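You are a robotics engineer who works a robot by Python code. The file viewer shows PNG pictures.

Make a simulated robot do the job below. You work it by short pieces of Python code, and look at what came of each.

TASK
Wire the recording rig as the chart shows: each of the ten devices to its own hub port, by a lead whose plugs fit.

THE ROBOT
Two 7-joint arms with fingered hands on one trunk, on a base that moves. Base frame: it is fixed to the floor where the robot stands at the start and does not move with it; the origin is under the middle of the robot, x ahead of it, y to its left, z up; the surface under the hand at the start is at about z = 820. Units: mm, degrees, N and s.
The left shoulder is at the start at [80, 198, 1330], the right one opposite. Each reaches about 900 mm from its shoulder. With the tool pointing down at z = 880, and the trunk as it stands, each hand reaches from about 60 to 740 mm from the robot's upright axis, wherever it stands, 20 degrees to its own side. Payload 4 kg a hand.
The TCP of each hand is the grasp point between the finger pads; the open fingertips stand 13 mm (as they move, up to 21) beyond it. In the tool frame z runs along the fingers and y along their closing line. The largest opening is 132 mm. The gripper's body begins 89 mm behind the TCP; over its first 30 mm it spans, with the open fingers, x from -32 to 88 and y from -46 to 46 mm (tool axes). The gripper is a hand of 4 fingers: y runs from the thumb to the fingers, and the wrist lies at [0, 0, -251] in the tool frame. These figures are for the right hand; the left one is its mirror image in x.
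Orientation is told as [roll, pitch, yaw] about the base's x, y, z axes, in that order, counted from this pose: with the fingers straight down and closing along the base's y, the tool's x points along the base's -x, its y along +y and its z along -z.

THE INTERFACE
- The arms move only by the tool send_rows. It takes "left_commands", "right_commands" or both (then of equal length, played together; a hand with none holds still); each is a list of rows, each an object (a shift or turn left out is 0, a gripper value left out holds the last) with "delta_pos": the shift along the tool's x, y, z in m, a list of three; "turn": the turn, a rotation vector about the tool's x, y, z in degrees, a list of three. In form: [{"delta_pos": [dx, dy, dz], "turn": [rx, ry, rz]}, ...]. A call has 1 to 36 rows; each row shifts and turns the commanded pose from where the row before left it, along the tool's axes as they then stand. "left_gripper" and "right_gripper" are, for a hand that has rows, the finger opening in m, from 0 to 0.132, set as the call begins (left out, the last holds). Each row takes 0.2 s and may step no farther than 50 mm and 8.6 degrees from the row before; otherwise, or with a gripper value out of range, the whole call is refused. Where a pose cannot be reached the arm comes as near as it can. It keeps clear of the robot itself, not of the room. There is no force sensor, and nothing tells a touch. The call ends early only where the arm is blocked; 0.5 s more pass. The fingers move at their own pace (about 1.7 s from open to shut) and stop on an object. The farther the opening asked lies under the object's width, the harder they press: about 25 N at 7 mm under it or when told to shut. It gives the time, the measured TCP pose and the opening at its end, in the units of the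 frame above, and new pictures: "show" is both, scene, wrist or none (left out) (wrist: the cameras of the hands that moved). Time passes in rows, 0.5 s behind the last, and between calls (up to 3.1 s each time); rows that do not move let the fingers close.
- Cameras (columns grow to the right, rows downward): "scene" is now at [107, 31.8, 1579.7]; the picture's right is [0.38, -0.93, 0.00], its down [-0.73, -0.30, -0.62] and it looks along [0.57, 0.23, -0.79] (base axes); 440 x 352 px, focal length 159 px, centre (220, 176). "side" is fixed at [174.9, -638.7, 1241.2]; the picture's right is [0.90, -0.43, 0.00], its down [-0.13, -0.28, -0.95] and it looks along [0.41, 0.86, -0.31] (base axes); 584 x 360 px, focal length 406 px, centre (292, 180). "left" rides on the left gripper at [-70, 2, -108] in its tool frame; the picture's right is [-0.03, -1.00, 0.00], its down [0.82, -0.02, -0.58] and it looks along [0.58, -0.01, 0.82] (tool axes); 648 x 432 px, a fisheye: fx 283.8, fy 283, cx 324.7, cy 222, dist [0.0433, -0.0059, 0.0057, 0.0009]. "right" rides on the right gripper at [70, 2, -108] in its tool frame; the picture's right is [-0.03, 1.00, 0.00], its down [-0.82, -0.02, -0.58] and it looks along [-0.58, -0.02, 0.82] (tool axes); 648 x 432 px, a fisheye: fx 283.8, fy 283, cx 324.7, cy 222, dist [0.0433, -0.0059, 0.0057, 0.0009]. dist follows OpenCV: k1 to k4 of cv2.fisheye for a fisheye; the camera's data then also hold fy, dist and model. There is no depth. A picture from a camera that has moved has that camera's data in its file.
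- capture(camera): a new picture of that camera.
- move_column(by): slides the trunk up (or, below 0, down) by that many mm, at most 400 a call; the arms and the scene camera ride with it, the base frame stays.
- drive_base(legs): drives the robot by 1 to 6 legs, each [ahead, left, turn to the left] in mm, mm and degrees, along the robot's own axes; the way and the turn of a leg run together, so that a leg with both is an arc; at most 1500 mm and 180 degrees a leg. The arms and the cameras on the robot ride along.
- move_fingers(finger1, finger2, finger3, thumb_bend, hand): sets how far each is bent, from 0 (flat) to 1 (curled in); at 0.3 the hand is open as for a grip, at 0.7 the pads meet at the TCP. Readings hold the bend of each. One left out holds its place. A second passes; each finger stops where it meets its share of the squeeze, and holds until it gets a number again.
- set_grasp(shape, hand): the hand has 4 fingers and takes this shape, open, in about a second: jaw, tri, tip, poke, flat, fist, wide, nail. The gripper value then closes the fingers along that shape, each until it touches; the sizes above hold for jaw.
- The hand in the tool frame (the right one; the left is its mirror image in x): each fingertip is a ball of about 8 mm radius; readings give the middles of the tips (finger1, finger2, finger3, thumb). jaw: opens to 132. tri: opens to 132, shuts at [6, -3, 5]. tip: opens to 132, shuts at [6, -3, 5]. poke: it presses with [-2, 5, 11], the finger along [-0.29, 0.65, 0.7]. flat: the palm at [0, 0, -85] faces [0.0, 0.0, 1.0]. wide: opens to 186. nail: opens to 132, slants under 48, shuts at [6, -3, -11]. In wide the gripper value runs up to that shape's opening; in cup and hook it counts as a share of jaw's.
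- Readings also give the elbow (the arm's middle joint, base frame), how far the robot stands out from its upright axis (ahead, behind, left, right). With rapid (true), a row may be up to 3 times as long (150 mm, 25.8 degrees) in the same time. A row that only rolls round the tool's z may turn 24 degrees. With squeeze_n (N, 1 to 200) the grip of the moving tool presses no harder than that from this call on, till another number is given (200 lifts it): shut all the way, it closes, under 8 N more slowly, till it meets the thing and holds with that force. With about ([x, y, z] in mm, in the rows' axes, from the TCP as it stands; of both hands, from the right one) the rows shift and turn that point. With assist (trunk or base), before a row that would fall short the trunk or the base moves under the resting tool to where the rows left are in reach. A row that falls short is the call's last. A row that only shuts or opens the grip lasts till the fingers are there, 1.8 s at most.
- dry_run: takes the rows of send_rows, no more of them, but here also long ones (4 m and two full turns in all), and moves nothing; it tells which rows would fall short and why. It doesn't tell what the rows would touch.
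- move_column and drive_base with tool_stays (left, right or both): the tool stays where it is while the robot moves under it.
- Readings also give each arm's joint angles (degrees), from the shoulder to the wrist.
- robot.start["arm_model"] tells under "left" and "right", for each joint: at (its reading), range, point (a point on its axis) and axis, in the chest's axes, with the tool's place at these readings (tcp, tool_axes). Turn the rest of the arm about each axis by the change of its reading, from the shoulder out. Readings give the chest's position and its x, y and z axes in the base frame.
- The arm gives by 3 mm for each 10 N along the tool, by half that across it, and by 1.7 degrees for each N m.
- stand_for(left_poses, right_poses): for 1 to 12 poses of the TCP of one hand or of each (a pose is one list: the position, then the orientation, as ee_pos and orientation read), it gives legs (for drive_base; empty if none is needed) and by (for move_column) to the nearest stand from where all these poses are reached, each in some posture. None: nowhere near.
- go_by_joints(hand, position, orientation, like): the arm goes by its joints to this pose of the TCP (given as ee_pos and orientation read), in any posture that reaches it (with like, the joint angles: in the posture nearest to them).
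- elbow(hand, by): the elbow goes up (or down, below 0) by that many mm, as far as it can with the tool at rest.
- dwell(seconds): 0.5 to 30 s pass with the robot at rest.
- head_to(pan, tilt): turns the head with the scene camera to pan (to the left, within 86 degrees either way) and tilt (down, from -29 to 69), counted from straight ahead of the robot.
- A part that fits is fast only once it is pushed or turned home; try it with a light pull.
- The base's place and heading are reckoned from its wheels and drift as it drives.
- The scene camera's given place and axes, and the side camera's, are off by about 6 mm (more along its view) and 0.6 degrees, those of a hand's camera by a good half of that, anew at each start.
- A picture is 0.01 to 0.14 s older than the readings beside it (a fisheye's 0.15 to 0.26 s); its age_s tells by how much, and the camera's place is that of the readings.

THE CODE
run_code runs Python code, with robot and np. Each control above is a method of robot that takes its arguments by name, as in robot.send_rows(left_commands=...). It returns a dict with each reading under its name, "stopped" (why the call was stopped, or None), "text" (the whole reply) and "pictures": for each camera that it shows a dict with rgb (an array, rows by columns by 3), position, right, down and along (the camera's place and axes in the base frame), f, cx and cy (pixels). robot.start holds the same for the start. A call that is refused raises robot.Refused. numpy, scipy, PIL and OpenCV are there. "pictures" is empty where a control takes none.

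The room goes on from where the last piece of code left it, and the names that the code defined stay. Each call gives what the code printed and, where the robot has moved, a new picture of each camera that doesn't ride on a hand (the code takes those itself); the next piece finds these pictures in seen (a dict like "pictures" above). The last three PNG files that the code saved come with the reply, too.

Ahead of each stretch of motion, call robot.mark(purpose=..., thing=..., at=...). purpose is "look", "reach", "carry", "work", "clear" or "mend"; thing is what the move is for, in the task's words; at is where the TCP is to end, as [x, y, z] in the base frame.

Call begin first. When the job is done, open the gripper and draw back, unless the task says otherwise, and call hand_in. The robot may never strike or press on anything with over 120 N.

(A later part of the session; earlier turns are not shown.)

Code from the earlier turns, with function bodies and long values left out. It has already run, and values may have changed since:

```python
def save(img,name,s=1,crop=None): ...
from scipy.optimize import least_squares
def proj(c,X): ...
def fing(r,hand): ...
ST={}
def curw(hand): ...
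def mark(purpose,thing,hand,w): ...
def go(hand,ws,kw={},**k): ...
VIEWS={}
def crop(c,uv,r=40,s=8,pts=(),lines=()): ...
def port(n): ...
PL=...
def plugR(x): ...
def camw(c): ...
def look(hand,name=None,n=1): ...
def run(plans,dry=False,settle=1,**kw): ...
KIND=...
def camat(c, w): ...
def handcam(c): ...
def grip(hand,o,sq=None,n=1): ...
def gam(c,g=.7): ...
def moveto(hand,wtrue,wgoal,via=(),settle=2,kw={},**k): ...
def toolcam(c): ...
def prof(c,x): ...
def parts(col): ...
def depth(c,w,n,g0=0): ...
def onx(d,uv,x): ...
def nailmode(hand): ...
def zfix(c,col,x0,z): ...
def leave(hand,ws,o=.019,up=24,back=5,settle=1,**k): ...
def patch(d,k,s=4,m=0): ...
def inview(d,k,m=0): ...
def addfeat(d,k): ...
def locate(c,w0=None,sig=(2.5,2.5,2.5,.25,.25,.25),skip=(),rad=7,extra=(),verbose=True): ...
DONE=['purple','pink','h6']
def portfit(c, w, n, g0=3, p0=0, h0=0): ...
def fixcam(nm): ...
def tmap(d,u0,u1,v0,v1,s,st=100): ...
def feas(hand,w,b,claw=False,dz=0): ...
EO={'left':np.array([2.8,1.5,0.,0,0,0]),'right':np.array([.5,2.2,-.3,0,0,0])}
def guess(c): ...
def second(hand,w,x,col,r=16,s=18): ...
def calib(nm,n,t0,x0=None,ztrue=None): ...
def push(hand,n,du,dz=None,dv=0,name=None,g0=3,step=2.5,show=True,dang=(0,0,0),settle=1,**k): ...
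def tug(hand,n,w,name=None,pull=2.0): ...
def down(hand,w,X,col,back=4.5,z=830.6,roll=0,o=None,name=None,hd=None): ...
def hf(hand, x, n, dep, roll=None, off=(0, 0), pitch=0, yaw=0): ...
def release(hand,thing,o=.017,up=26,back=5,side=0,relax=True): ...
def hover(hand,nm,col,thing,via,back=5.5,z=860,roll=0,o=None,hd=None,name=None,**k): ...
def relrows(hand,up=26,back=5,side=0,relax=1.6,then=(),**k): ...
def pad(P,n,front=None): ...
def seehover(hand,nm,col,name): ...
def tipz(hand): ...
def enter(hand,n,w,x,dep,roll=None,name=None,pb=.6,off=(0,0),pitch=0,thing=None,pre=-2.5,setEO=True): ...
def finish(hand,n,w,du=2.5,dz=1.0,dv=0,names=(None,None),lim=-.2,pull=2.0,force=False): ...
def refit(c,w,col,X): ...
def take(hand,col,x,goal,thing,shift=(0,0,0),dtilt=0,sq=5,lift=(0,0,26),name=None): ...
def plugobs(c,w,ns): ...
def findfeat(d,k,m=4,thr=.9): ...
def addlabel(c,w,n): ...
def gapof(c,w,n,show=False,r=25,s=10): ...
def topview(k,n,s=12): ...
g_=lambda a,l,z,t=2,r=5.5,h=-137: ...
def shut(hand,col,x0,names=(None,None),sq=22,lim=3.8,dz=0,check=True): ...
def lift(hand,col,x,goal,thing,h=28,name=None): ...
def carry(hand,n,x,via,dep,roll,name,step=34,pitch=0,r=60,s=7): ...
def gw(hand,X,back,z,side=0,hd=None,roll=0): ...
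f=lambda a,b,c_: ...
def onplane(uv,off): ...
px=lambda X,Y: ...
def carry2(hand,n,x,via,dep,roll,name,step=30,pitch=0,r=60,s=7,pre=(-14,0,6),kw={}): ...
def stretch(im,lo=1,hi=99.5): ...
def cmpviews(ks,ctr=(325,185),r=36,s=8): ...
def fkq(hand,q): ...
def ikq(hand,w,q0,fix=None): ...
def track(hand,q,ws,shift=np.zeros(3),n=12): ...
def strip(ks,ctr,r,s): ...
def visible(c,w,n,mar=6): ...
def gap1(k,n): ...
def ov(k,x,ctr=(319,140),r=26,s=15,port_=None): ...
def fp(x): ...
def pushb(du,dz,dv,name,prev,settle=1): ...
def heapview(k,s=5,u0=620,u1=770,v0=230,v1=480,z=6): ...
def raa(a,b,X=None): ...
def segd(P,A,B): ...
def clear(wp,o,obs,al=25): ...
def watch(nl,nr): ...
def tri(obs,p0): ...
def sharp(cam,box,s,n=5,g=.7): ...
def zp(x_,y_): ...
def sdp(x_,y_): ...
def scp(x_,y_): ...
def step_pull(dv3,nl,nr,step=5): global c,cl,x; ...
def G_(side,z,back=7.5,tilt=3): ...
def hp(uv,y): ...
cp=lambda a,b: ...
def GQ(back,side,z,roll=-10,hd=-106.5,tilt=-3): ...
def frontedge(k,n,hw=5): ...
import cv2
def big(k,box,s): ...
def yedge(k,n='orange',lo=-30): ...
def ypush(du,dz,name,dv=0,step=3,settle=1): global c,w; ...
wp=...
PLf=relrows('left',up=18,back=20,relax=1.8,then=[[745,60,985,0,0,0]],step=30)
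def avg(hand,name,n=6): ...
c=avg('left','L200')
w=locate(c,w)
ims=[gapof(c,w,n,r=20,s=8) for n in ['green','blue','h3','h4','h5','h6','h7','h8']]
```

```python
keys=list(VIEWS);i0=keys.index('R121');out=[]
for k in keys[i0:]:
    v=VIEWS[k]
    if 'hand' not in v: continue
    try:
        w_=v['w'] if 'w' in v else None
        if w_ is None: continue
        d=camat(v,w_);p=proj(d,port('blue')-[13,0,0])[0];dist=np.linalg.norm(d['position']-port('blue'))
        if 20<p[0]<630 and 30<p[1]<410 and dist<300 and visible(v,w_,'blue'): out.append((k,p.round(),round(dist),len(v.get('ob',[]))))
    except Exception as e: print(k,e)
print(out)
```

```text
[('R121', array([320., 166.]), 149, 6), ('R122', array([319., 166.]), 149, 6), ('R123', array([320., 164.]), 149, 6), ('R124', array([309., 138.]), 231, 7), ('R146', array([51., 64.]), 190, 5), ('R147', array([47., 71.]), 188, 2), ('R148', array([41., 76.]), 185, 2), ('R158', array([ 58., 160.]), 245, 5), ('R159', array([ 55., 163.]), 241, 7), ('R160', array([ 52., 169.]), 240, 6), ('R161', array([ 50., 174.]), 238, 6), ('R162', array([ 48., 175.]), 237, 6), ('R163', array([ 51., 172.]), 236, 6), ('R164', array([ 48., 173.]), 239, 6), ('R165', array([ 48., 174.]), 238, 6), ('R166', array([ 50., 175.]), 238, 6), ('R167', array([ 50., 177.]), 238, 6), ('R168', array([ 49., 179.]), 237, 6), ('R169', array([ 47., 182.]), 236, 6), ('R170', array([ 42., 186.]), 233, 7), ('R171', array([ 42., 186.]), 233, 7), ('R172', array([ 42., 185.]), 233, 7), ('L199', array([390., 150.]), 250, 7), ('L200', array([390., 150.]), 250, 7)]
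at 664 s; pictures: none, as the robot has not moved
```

```python
def seat(k,n,r=24,s=9,g=0,lab=True):
    v=VIEWS[k];d=camat(v,v['w']);X_=np.r_[port(n)-[12.5+g,0,0],0,0,0];ctr=proj(d,X_[:3]-[4,0,0])[0]
    a=stretch(crop(gam(d),ctr,r,s));b=a.copy()
    def px(P): return np.round(((proj(d,P)-ctr+r)*s)*16).astype(np.int32)
    if KIND[n]=='blue':
        for uu in (13,-13):
            q=X_[:3]+np.array([[uu,8.8,5],[uu,-8.8,5],[uu,-8.8,-5],[uu,8.8,-5]]);cv2.polylines(b,[px(q)],True,(255,255,0),1,cv2.LINE_AA,4)
    else:
        t=np.linspace(0,2*np.pi,40);R_=PL[KIND[n]]['r']
        for uu in (13,-13): cv2.polylines(b,[px(X_[:3]+np.c_[t*0+uu,R_*np.cos(t),R_*np.sin(t)])],True,(0,255,255),1,cv2.LINE_AA,4)
    t=np.linspace(0,2*np.pi,30)
    for uu,R_ in ((-13,3.6),(-23,2.7)): cv2.polylines(b,[px(X_[:3]+np.c_[t*0+uu,R_*np.cos(t),R_*np.sin(t)])],True,(255,0,255),1,cv2.LINE_AA,4)
    cv2.putText(a,k+' '+n,(5,20),0,.7,(255,0,255),2);return np.vstack([a,b])
save(np.hstack([seat(k,'blue',r=32,s=7) for k in ['R122','R123','R124','R146']]),'a.png')
save(np.hstack([seat(k,'blue',r=28,s=8) for k in ['R158','R172','L200']]+[seat('L200','green',r=28,s=8)]),'b.png')
```

```text
at 664 s; pictures: a.png, b.png
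```

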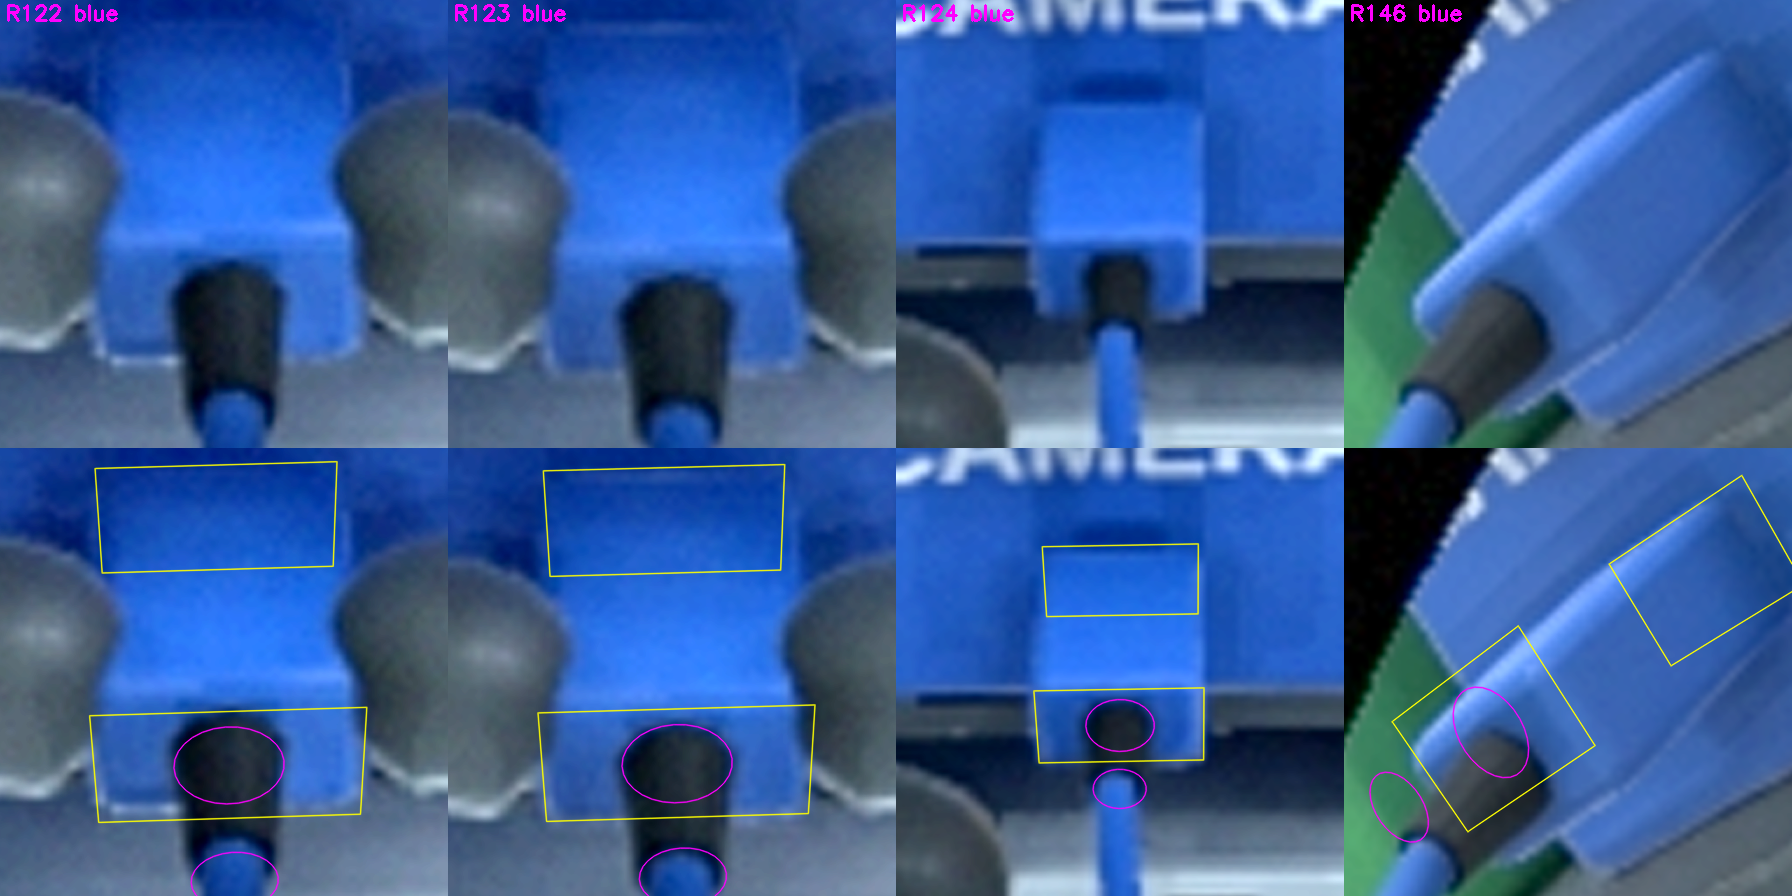

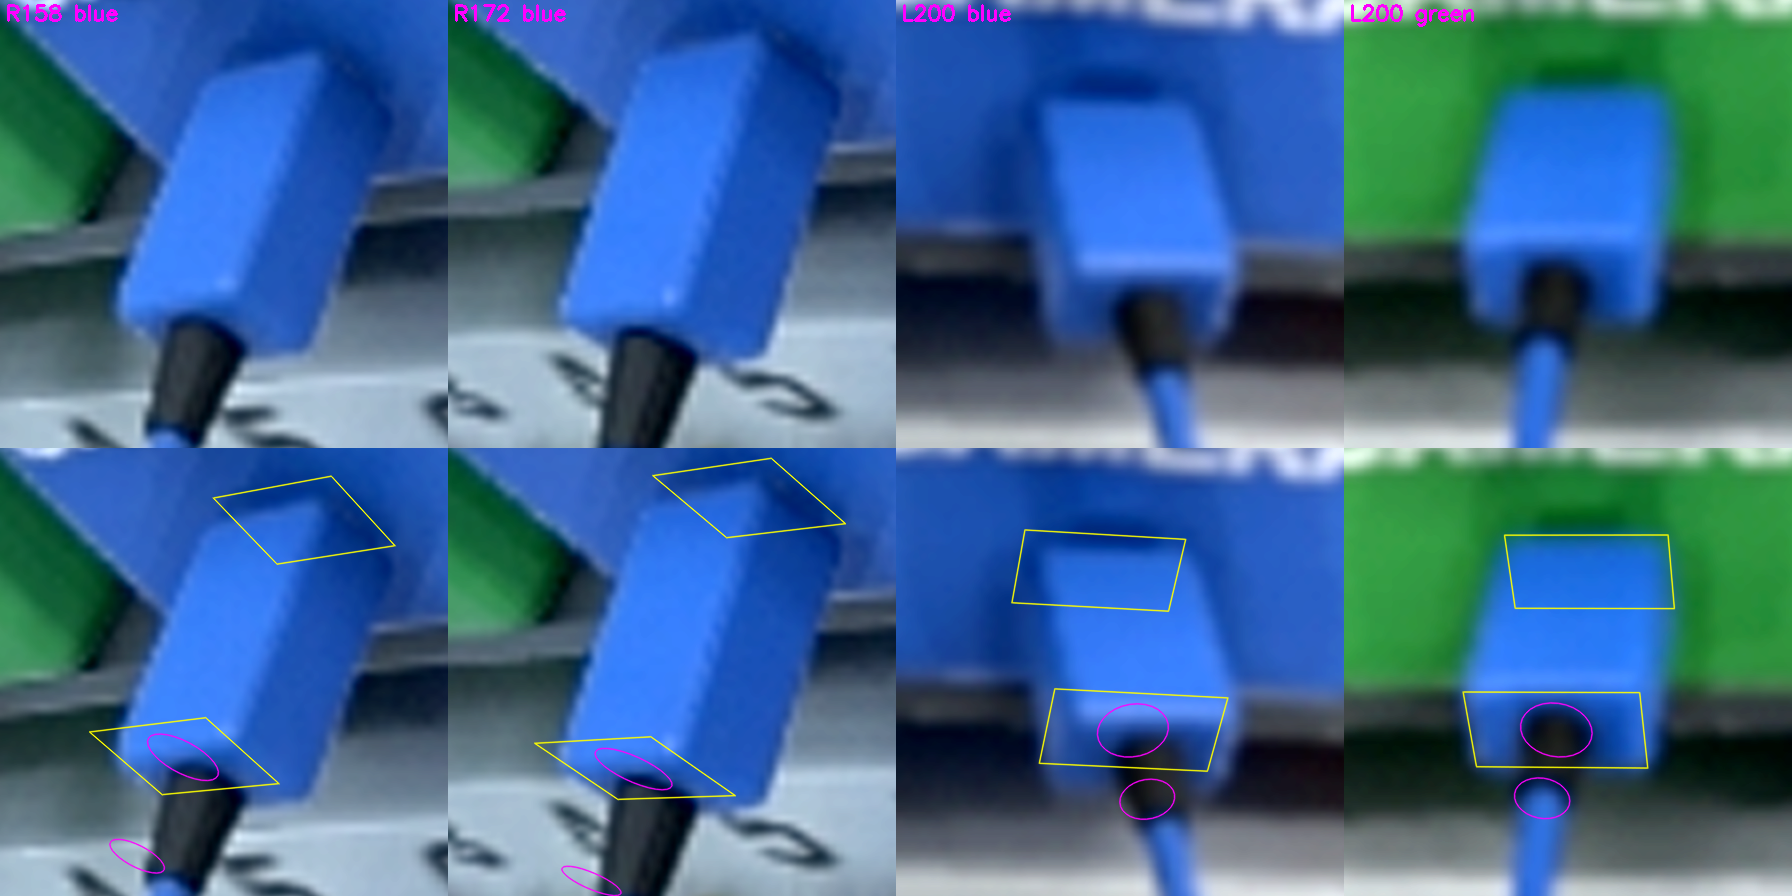

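```python
def cropuv(k,n,p,r,s):
    v=VIEWS[k];d=camat(v,v['w']);ctr=proj(d,port(n)-[16.5,0,0])[0];return d,np.array(p,float)/s+ctr-r
a,b,hh=12.7,8.5,4.7
obs=[('R172',(309,33),(a,-b,hh)),('R172',(212,62),(a,b,hh)),('R172',(114,305),(-a,b,hh)),('R172',(227,303),(-a,-b,hh)),('R172',(314,355),(-a,-b,-hh)),('R172',(390,95),(a,-b,-hh)),
('L200',(144,98),(a,b,hh)),('L200',(290,103),(a,-b,hh)),('L200',(182,268),(-a,b,hh)),('L200',(336,272),(-a,-b,hh)),('L200',(159,342),(-a,b,-hh)),('L200',(324,345),(-a,-b,-hh))]
O=[(*cropuv(k,'blue',p,28,8),np.array(q)) for k,p,q in obs]
def res(X_): return np.concatenate([proj(d,X_[:3]+plugR(X_)@q)[0]-uv for d,uv,q in O])
sol=least_squares(res,np.r_[port('blue')-[13,0,0],0,0,0]);XB=sol.x
print(XB,'rms',np.sqrt((sol.fun**2).mean()),'front centre',XB[:3]+plugR(XB)@[13,0,0]-port('blue'),'rear',XB[:3]+plugR(XB)@[-13,0,0]-port('blue'))
print(sol.fun.round(1))
print([(k,VIEWS[k]['t'],(VIEWS[k]['w'] if 'w' in VIEWS[k] else camw(VIEWS[k])).round().tolist()) for k in keys[keys.index('R123'):keys.index('R147')] if 'hand' in VIEWS[k]])
```

```text
[814.96 141.68 937.77   2.77   2.67  -0.64] rms 0.8750279719460134 front centre [-0.79 -0.48 -0.64] rear [-26.73  -1.74  -1.85]
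[ 1.8 -0.4 -0.6 -0.9 -0.4  2.4 -0.1  0.7 -0.8  0.4  0.8 -1.1 -0.9  0.5  0.1  0.3 -0.7  0.1  0.7 -0.2  0.3 -0.9 -0.2 -1.2]
[('R123', 532.9, [809.0, 144.0, 941.0, -1.0, 5.0, 0.0]), ('L177', 532.9, [581.0, 223.0, 884.0, -140.0, 3.0, 0.0]), ('R124', 535.9, [737.0, 137.0, 982.0, -0.0, 2.0, -0.0]), ('R125', 540.9, [551.0, 220.0, 866.0, 148.0, -6.0, -0.0]), ('L178', 540.9, [657.0, 415.0, 965.0, -125.0, 3.0, 0.0]), ('R126', 543.4, [564.0, 243.0, 830.0, 148.0, -10.0, -0.0]), ('L179', 543.4, [657.0, 415.0, 965.0, -125.0, 3.0, 0.0]), ('R127', 544.9, [565.0, 251.0, 830.0, 148.0, -10.0, 0.0]), ('R128', 546.6, [576.0, 243.0, 828.0, 163.0, -4.0, 2.0]), ('R129', 550.0, [575.0, 242.0, 858.0, 163.0, -4.0, 2.0]), ('L180', 552.5, [657.0, 415.0, 965.0, -125.0, 3.0, 0.0]), ('R130', 552.5, [609.0, 94.0, 887.0, 158.0, -4.0, 0.0]), ('L181', 554.9, [657.0, 414.0, 965.0, -125.0, 3.0, 0.0]), ('R131', 554.9, [608.0, -55.0, 945.0, 152.0, -4.0, 0.0]), ('R132', 556.9, [608.0, -123.0, 937.0, 149.0, -4.0, 0.0]), ('R133', 559.9, [670.0, -223.0, 927.0, 145.0, -4.0, -0.0]), ('R134', 563.0, [597.0, -358.0, 912.0, 138.0, -4.0, -0.0]), ('L182', 566.2, [646.0, 171.0, 965.0, -62.0, 3.0, -0.0]), ('R135', 568.2, [595.0, -373.0, 912.0, 138.0, -4.0, 0.0]), ('L183', 568.2, [646.0, 172.0, 965.0, -62.0, 3.0, -0.0]), ('R136', 573.5, [793.0, -130.0, 939.0, -2.0, -2.0, 0.0]), ('R137', 574.8, [800.0, -135.0, 939.0, -2.0, -2.0, -0.0]), ('R138', 576.3, [805.0, -133.0, 940.0, -1.0, -2.0, -0.0]), ('R139', 577.6, [812.0, -133.0, 940.0, -2.0, -2.0, -0.0]), ('R140', 578.6, [812.0, -133.0, 941.0, -2.0, -2.0, -0.0]), ('R141', 579.4, [811.0, -133.0, 941.0, -1.0, -2.0, -0.0]), ('R142', 584.2, [714.0, 100.0, 905.0, 77.0, 4.0, 0.0]), ('L184', 584.2, [656.0, 347.0, 971.0, -75.0, 3.0, -0.0]), ('R143', 586.0, [721.0, 99.0, 842.0, 73.0, 3.0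, 0.0]), ('R144', 587.5, [723.0, 97.0, 832.0, 74.0, 3.0, -0.0]), ('R145', 590.8, [722.0, 91.0, 857.0, 74.0, 2.0, -0.0]), ('R146', 594.1, [793.0, 20.0, 853.0, -0.0, 4.0, 9.0])]
at 664 s; pictures: none, as the robot has not moved
```

```python
EO['left'][:3]=[3.2,2.4,.2]
wg=np.array([784,142.3,957,0,2,0.])
mark('mend','blue lead in the blue camera','left',[809,142.3,941,0,2,0])
go('left',[[752,155,982,0,2,0],wg-EO['left']+[-8,0,5,0,0,0],wg-EO['left']],step=24,kw=dict(settle=2,left_gripper=.026))
fing(ST,'left')
c=avg('left','L201',4);w=locate(c,guess(c))
save(seat('L201','blue',r=50,s=7),'a.png');save(gam(c)['rgb'],'b.png',1.5)
```

```text
left t 665.5 w [782.53 139.22 957.73   0.13   1.7   -0.3 ] err [ 1.73 -0.68  0.93  0.13 -0.3  -0.3 ] q [-18  18  38  56 123 144  51]
left nail 25.4 [0.7, 0.7, 0.7, 0.52] [[-18.5, 17.8, -12.7], [17.4, 18.7, -12.2], [18.0, -16.5, -12.1], [-19.2, -20.1, -12.2]] None
loc [786.73 142.76 958.82  -0.15   1.57  -0.34] +- [0.34 0.14 0.24] vs read [1.59 1.14 0.99] d1:0.1 d6:0.1 d8:0.1 twhiteL:0.1 tblueL:0.1 tblueR:0.1 tredR:0.2
at 665 s; pictures: scene, side, a.png, b.png
```

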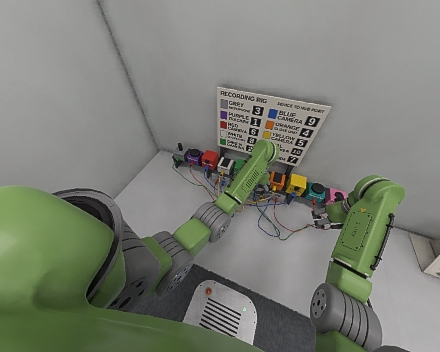

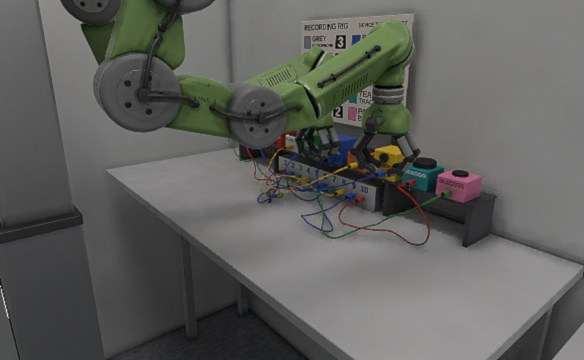

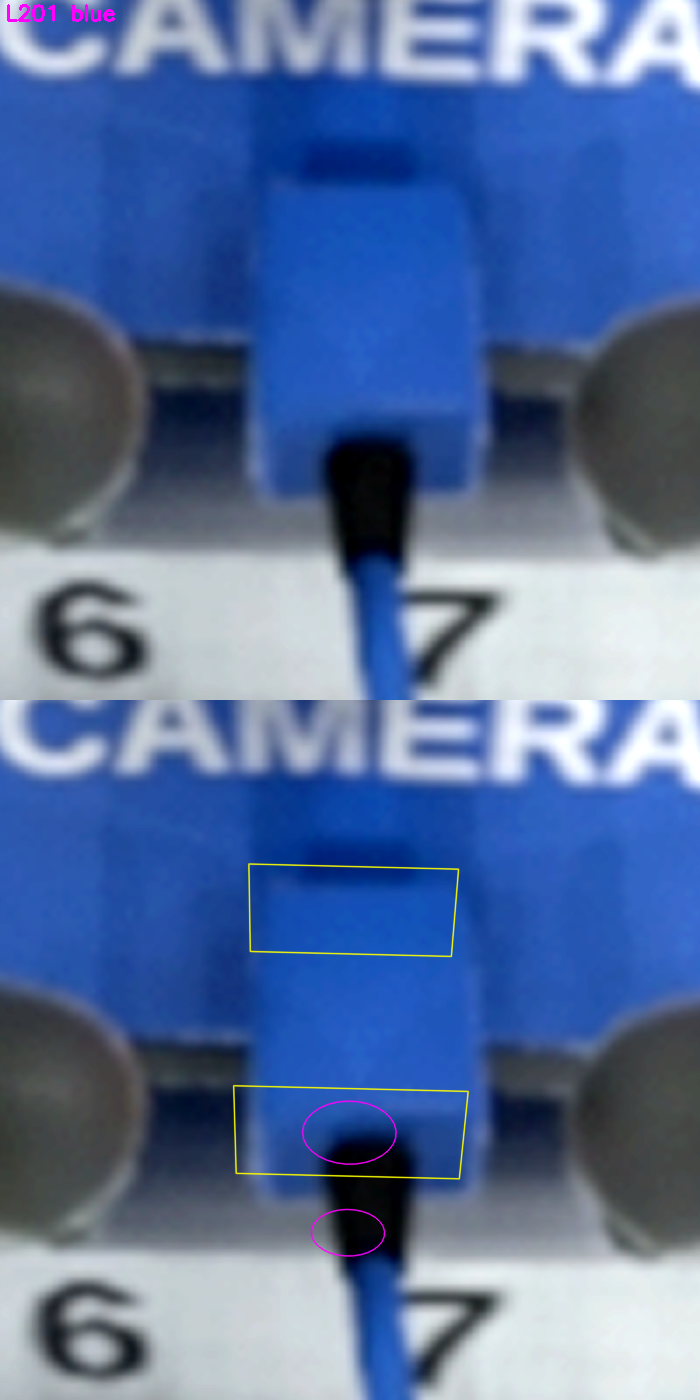

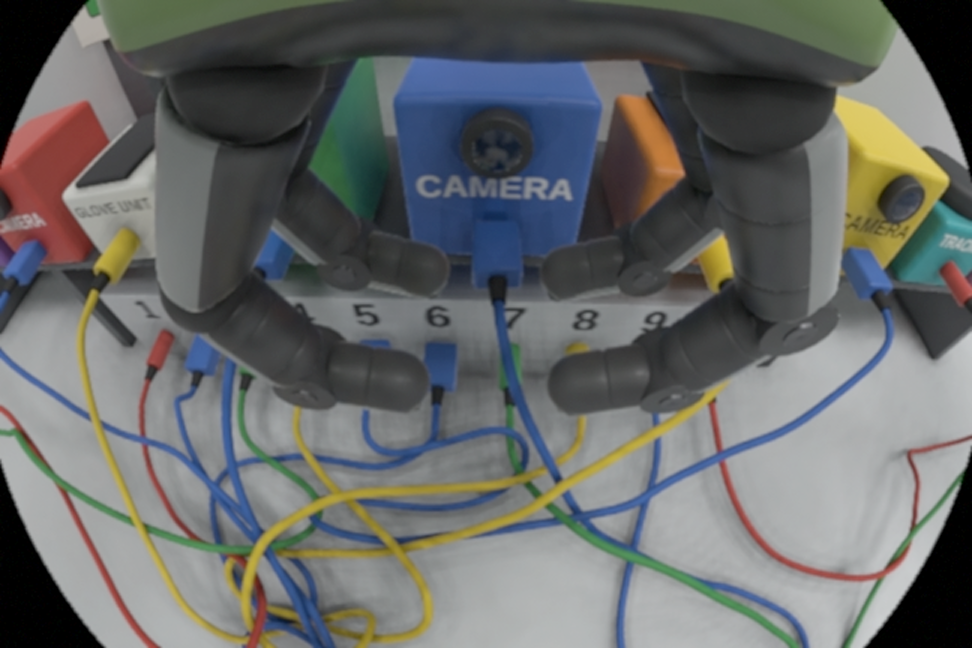

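```python
wg=np.array([808.3,141.8,940.3,0,2,0.])
moveto('left',w,wg,via=[[800,142,946,0,2,0]],step=9,settle=1)
c=look('left','L202');w=locate(c,wg)
save(seat('L202','blue',r=50,s=7),'a.png')
```

```text
left t 666.9 w [803.09 138.5  939.82   0.24   2.    -0.  ] err [ 0.72 -0.44  1.54  0.09 -0.43 -0.34] q [-18  24  31  54 128 136  56]
loc [804.17 141.78 940.23  -0.13   1.84  -0.02] +- [0.33 0.1  0.22] vs read [-4.13 -0.02 -0.07] tblueL:0.1 tblueR:0.1 d1:0.1 d6:0.1 d8:0.1
at 667 s; pictures: scene, side, a.png
```

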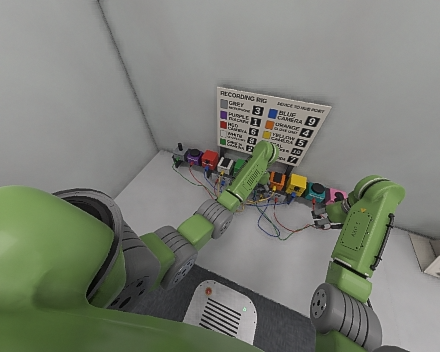

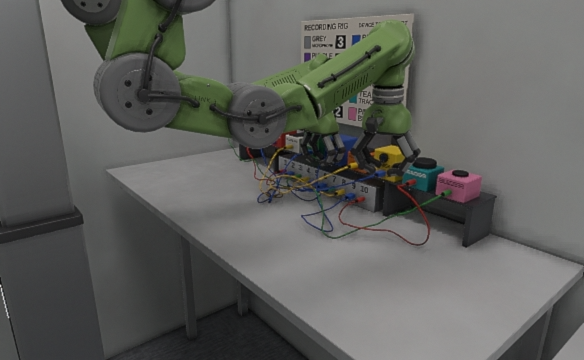

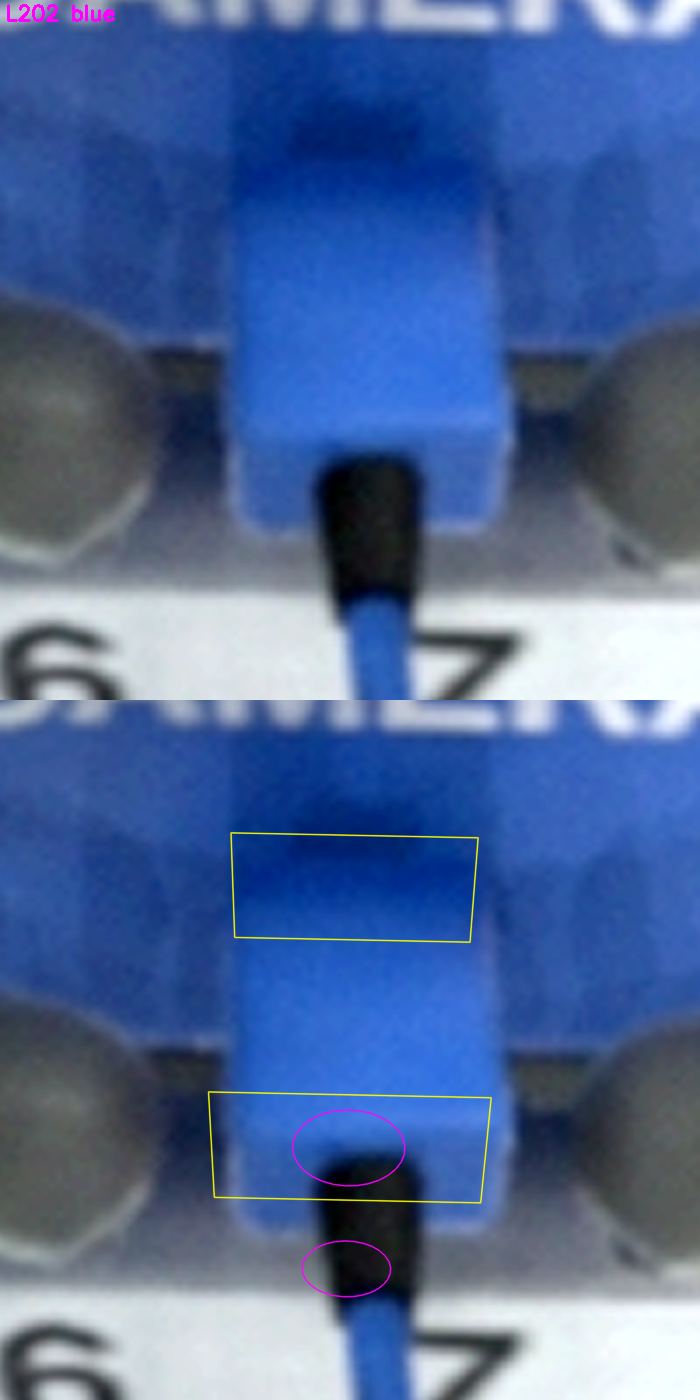

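```python
go('left',[curw('left')+[3.8,-.2,0,0,0,0]],step=4,kw=dict(settle=0))
r_=run({'left':np.array([curw('left')]*4)},settle=0,left_gripper=0,squeeze_n=200);fing(r_,'left')
c=look('left','L203');w=locate(c,w+[3.5,0,0,0,0,0]);EO['left'][:3]=(w-curw('left'))[:3];print(EO['left'])
wp=w.copy()
go('left',[curw('left')+[2.5,.9,1.5,0,0,0],curw('left')+[6.5,1.0,2.3,0,0,0]],step=2.2,kw=dict(settle=1))
c=look('left','L204');w=locate(c,wp+[2,1,1,0,0,0]);print('moved',(w-wp)[:3],'give',(w-curw('left')-EO['left'])[:3])
save(np.hstack([seat(k,'blue',r=50,s=7) for k in ['L203','L204']]),'a.png')
```

```text
left t 667.6 w [807.69 136.72 940.65   0.03   2.1   -0.1 ] err [ 1.52 -2.02  2.37 -0.12 -0.33 -0.43] q [-18  25  30  54 129 135  57]
left t 670.6 w [807.54 136.86 940.32   0.03   2.    -0.1 ] err [ 1.37 -1.88  2.04 -0.12 -0.43 -0.43] q [-18  25  30  53 129 135  57]
left nail 3.5 [0.77, 0.73, 0.72, 0.86] [[-18.4, 3.5, -12.7], [18.3, 13.5, -11.3], [17.8, -14.1, -12.1], [-19.0, -5.9, -11.3]] None
loc [810.5  141.33 939.7   -0.18   1.87  -0.16] +- [0.48 0.1  0.34] vs read [ 2.83 -0.44 -0.53] tblueL:0.1 tblueR:0.0 d1:0.1 d2:0.2
[4.33 2.6  1.42 0.   0.   0.  ]
left t 671.9 w [810.04 138.46 940.53   0.13   1.7   -0.1 ] err [-2.63 -1.28 -0.05 -0.02 -0.73 -0.43] q [-17  26  29  52 130 134  57]
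loc [812.01 141.58 939.67  -0.17   1.87  -0.22] +- [0.47 0.1  0.33] vs read [-0.5  -0.76 -1.03] d1:0.1 d2:0.1 tblueL:0.0 tblueR:0.0
moved [ 1.5   0.24 -0.03] give [-5.   -0.76 -2.33]
at 672 s; pictures: scene, side, a.png
```

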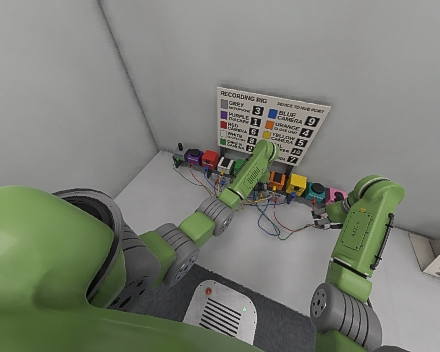

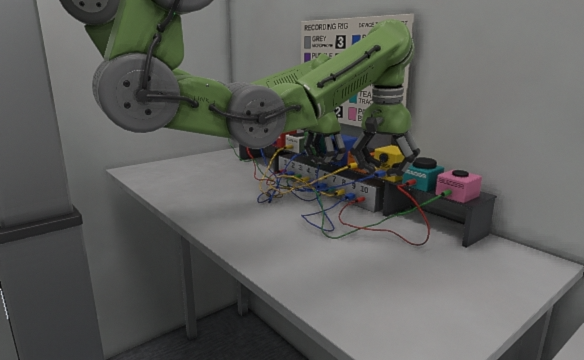

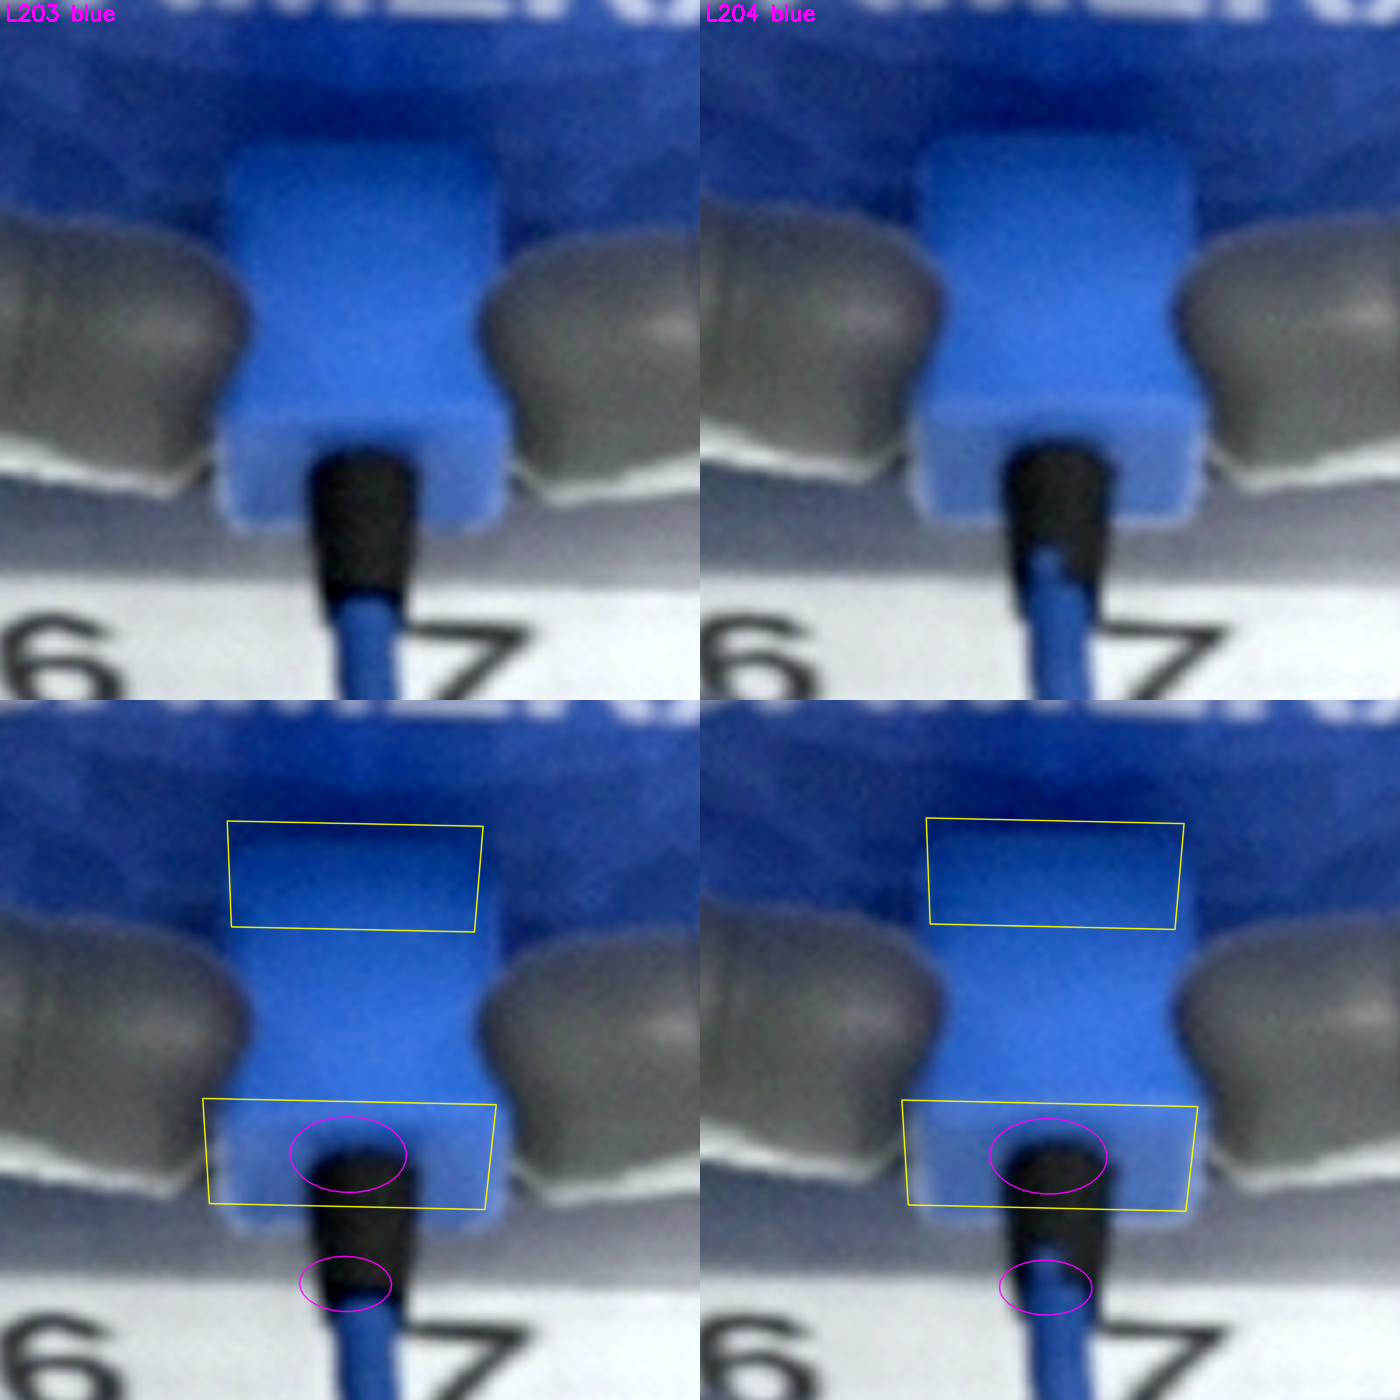

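```python
wp=w.copy()
go('left',[curw('left')+[2.2,1.0,1.8,0,0,0]],step=2.2,kw=dict(settle=1))
c=avg('left','L205',4);w=locate(c,wp+[.5,.5,.5,0,0,0]);print('moved',(w-wp)[:3],'give',(w-curw('left')-EO['left'])[:3])
save(np.hstack([seat('L204','blue',r=46,s=6),seat('L205','blue',r=46,s=6),seat('L161','green',r=46,s=6)]),'a.png')
```

```text
left t 672.8 w [810.38 138.65 940.76   0.03   1.8   -0.1 ] err [-4.49 -2.09 -1.62 -0.12 -0.63 -0.43] q [-17  26  29  52 130 134  57]
loc [812.89 141.86 940.32  -0.17   1.86  -0.26] +- [0.46 0.1  0.34] vs read [ 0.38 -0.22  0.15] d1:0.0 d2:0.0 tblueL:0.1 tblueR:0.1
moved [0.88 0.28 0.65] give [-6.31 -1.48 -3.48]
at 673 s; pictures: scene, side, a.png
```

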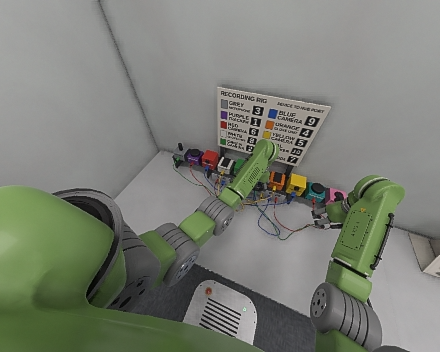

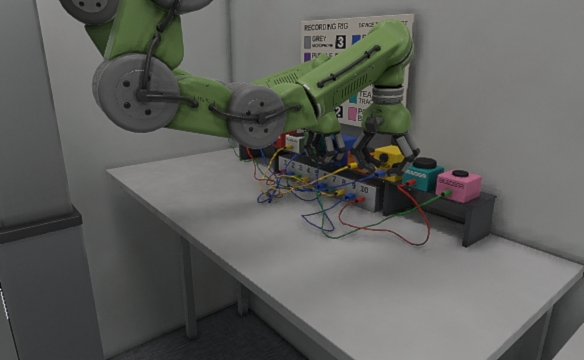

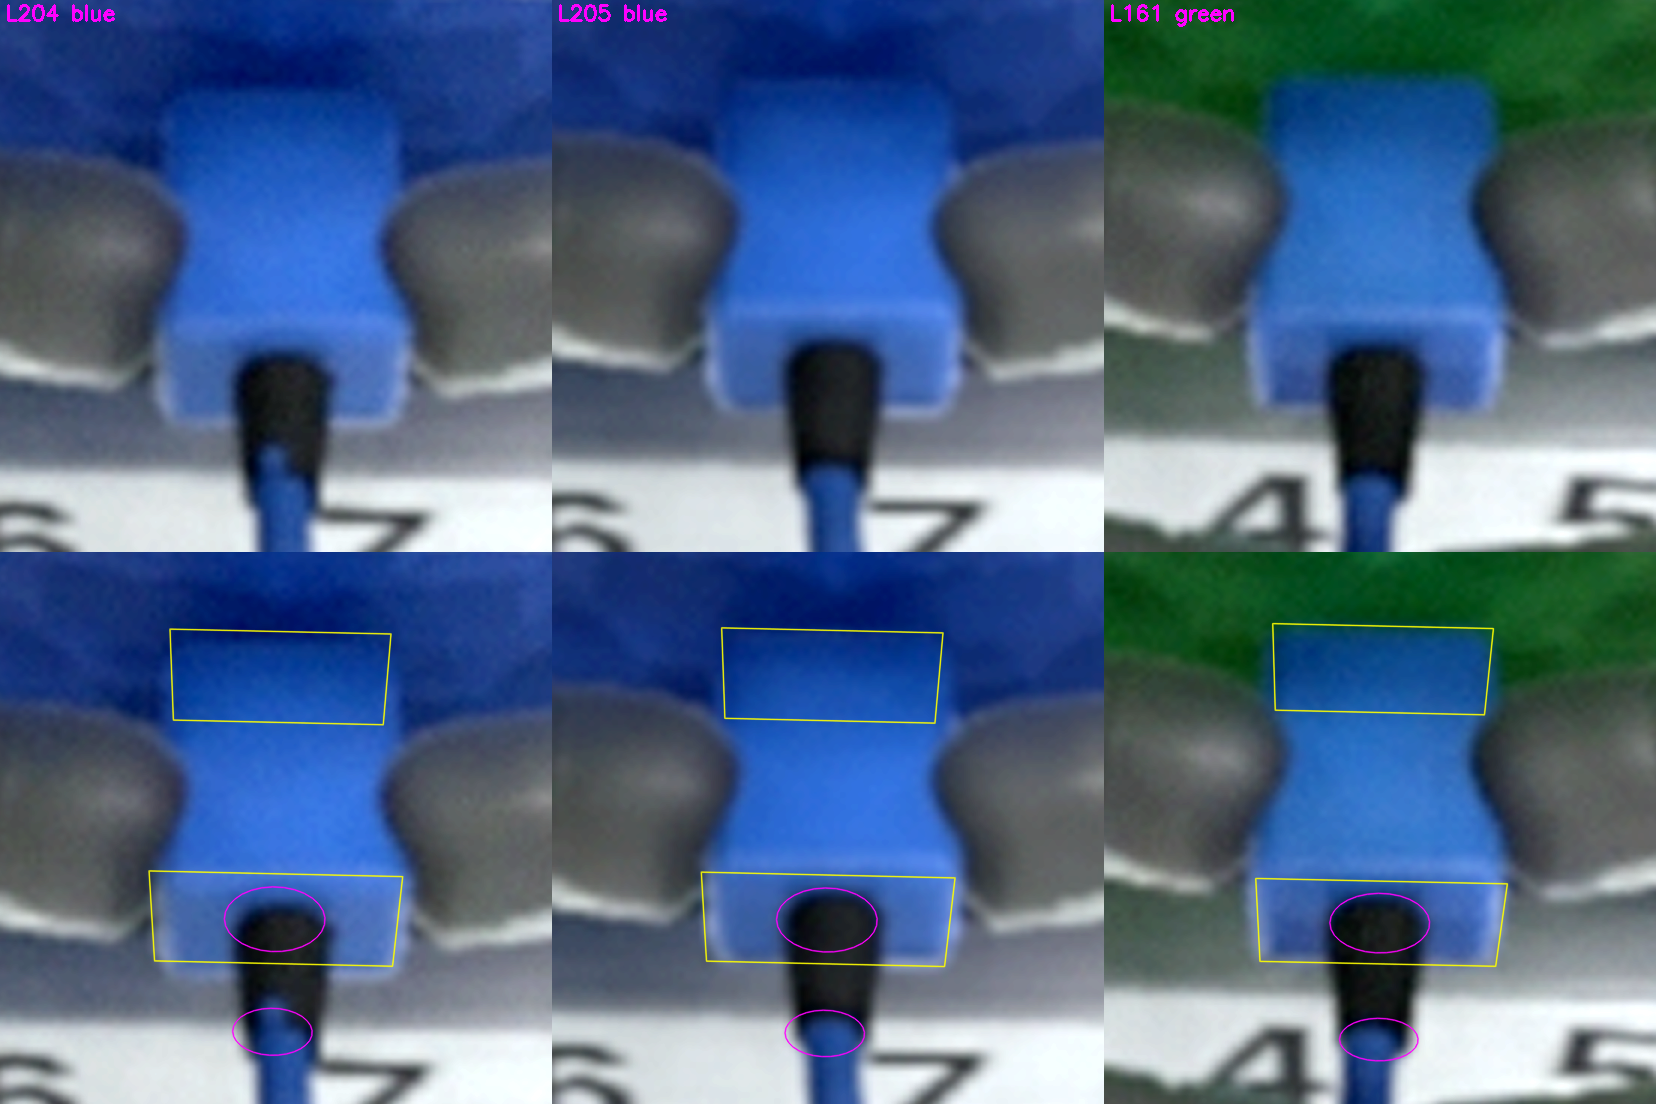

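```python
wp=w.copy()
go('left',[curw('left')+[1.3,0,.2,0,0,0]],step=2.2,kw=dict(settle=0))
c=avg('left','L206',3);w=locate(c,wp+[.3,0,0,0,0,0]);print('moved',(w-wp)[:3])
EO['left'][:3]=[3.6,2.4,.3]
e_=w-curw('left')-EO['left'];print(e_[:3]);wp=w.copy()
go('left',[curw('left')+[e_[0]-2.3,e_[1]*.7,e_[2]-.3,0,0,0]],step=6,kw=dict(settle=0))
c=avg('left','L207',3);w=locate(c,wp-[1,0,0,0,0,0]);print('tug moved',(w-wp)[:3],'give',(w-curw('left')-EO['left'])[:3])
save(np.hstack([seat(k,'blue',r=46,s=6) for k in ['L205','L206','L207']]),'a.png')
```

```text
left t 673.2 w [810.62 138.79 940.76  -0.07   1.8   -0.2 ] err [-5.55 -1.95 -1.82 -0.22 -0.63 -0.53] q [-17  27  29  52 130 134  57]
loc [812.93 141.93 940.37  -0.21   1.87  -0.22] +- [0.46 0.1  0.34] vs read [-0.26  0.07  0.05] d1:0.1 d2:0.1 tblueL:0.1 tblueR:0.1
moved [0.04 0.07 0.05]
[-6.84 -1.21 -2.5 ]
left t 674.1 w [809.88 138.93 940.95  -0.07   2.1   -0.1 ] err [ 2.85 -0.96  1.18 -0.22 -0.33 -0.43] q [-17  25  30  54 129 135  56]
loc [812.73 142.06 940.43  -0.36   1.94  -0.21] +- [0.47 0.1  0.34] vs read [0.8  0.13 0.05] d1:0.1 d2:0.1 tblueL:0.1 tblueR:0.1
tug moved [-0.2   0.13  0.05] give [ 2.1  -0.23  0.35]
at 674 s; pictures: scene, side, a.png
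```

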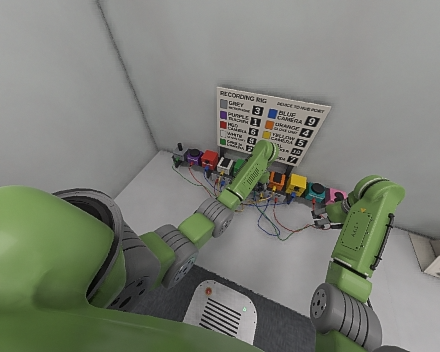

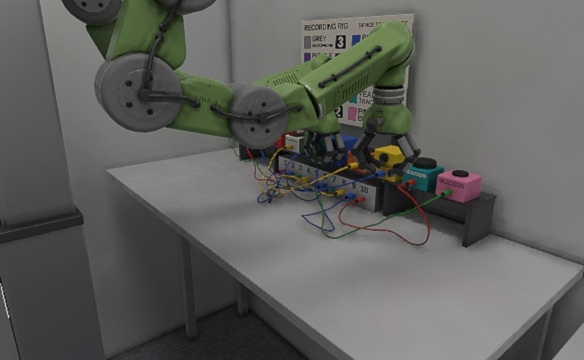

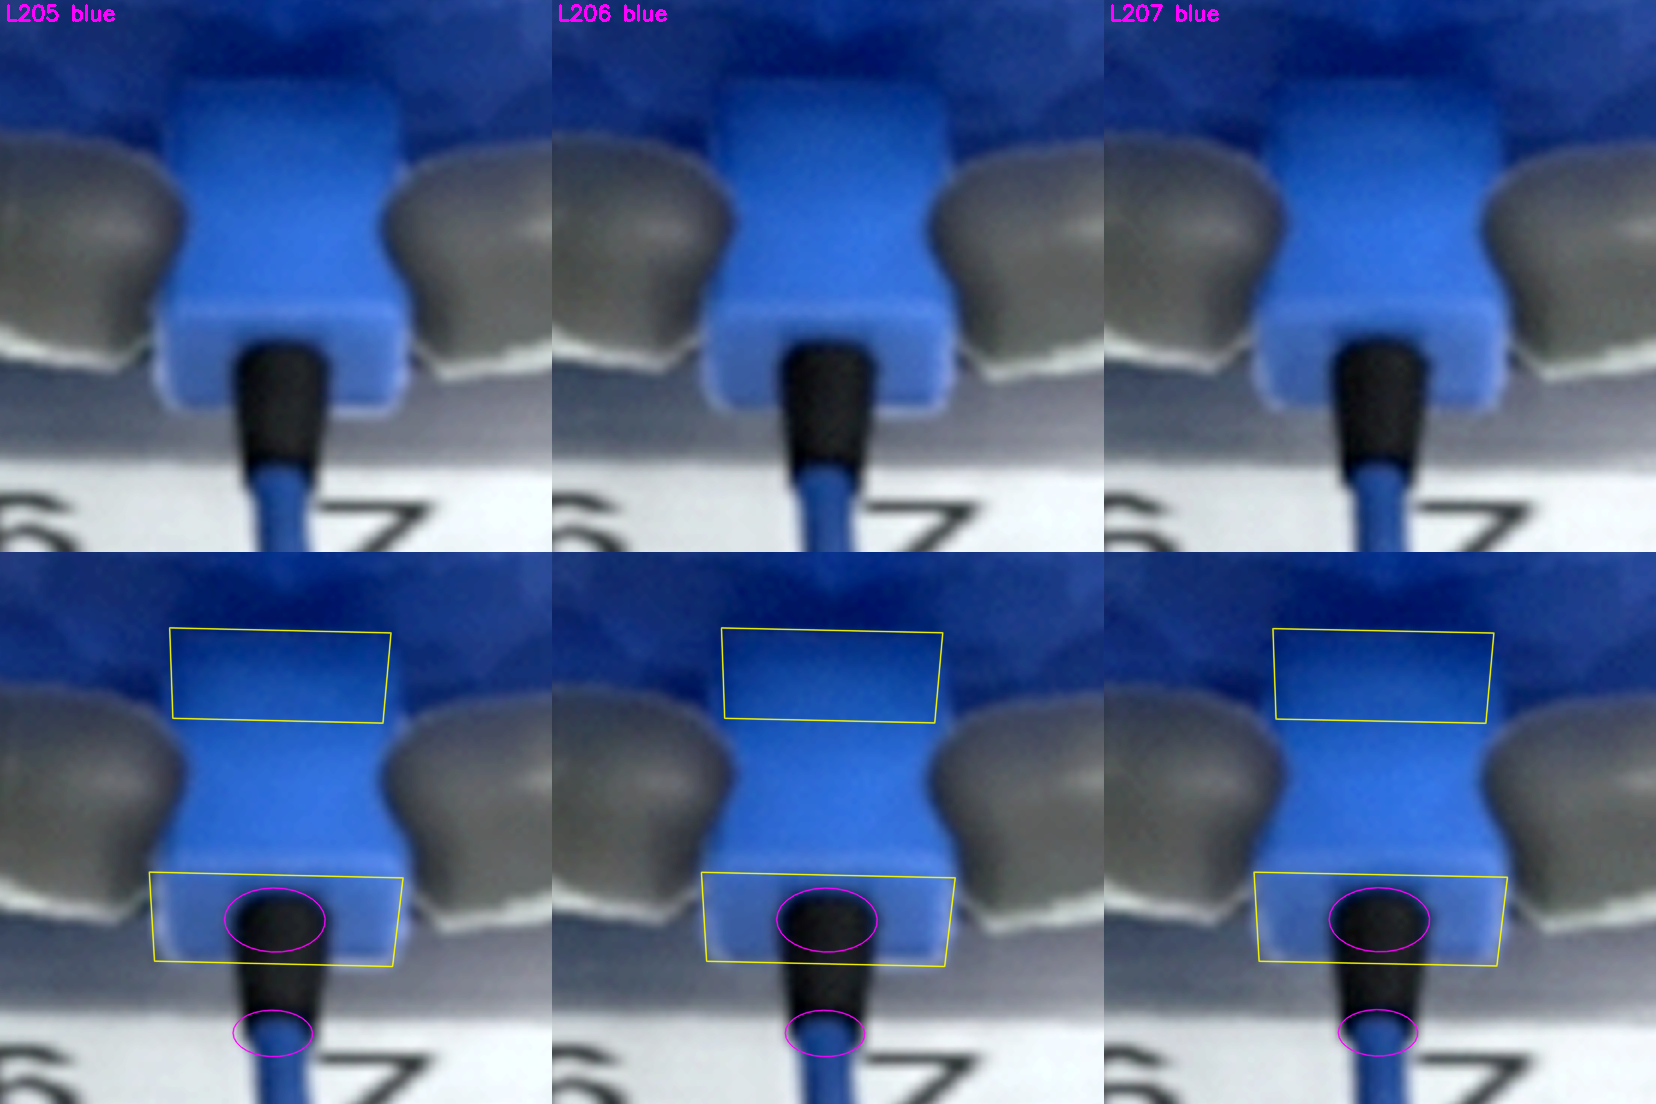

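```python
PLf=relrows('left',up=17,back=22,relax=2.0,then=[[750,146,982,0,2,0]],step=30)
mark('clear','blue lead in the blue camera','left',[740,375,990,0,3,0])
run({'left':PLf},settle=0,left_gripper=.025)
c=avg('left','L208',3);w=locate(c,guess(c))
go('left',[[740,230,990,0,3,0],[737,365,990,0,3,0]],step=36,kw=dict(settle=2,left_gripper=.11))
c=avg('left','L209');w=locate(c,guess(c))
save(sharp('left',(0,0,648,432),2.5),'a.png')
save(np.hstack([seat('L209',n,r=28,s=8) for n in ['red','white','h1','h2']]),'b.png')
save(np.hstack([seat('L208','blue',r=36,s=7),seat('L209','purple',r=28,s=9),seat('L209','grey',r=28,s=9)]),'c.png')
```

```text
left t 676.4 w [750.5  145.39 981.68   0.03   2.2   -0.2 ] err [ 0.5  -0.61 -0.32  0.03  0.2  -0.2 ] q [-19   8  51  59 114 154  43]
loc [755.26 147.6  982.39  -0.25   2.1   -0.33] +- [0.25 0.19 0.37] vs read [ 1.35 -0.67  0.43] tblueL:0.1 tblueR:0.0 ttealL:0.1 tredR:0.1
left t 678.7 w [739.04 365.71 988.41   0.03   2.6   -0.2 ] err [ 2.04  0.71 -1.59  0.03 -0.4  -0.2 ] q [  9  -3  64  58 115 154  16]
loc [742.79 369.8  989.18  -0.27   2.68  -0.34] +- [0.36 0.25 0.29] vs read [ 0.85  2.24 -0.52] d1:0.1 d2:0.2 d3:0.1 tgreyL:0.1 tredL:0.1 tredR:0.1 twhiteL:0.2 twhiteR:0.1
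at 679 s; pictures: scene, side, a.png, b.png, c.png
```

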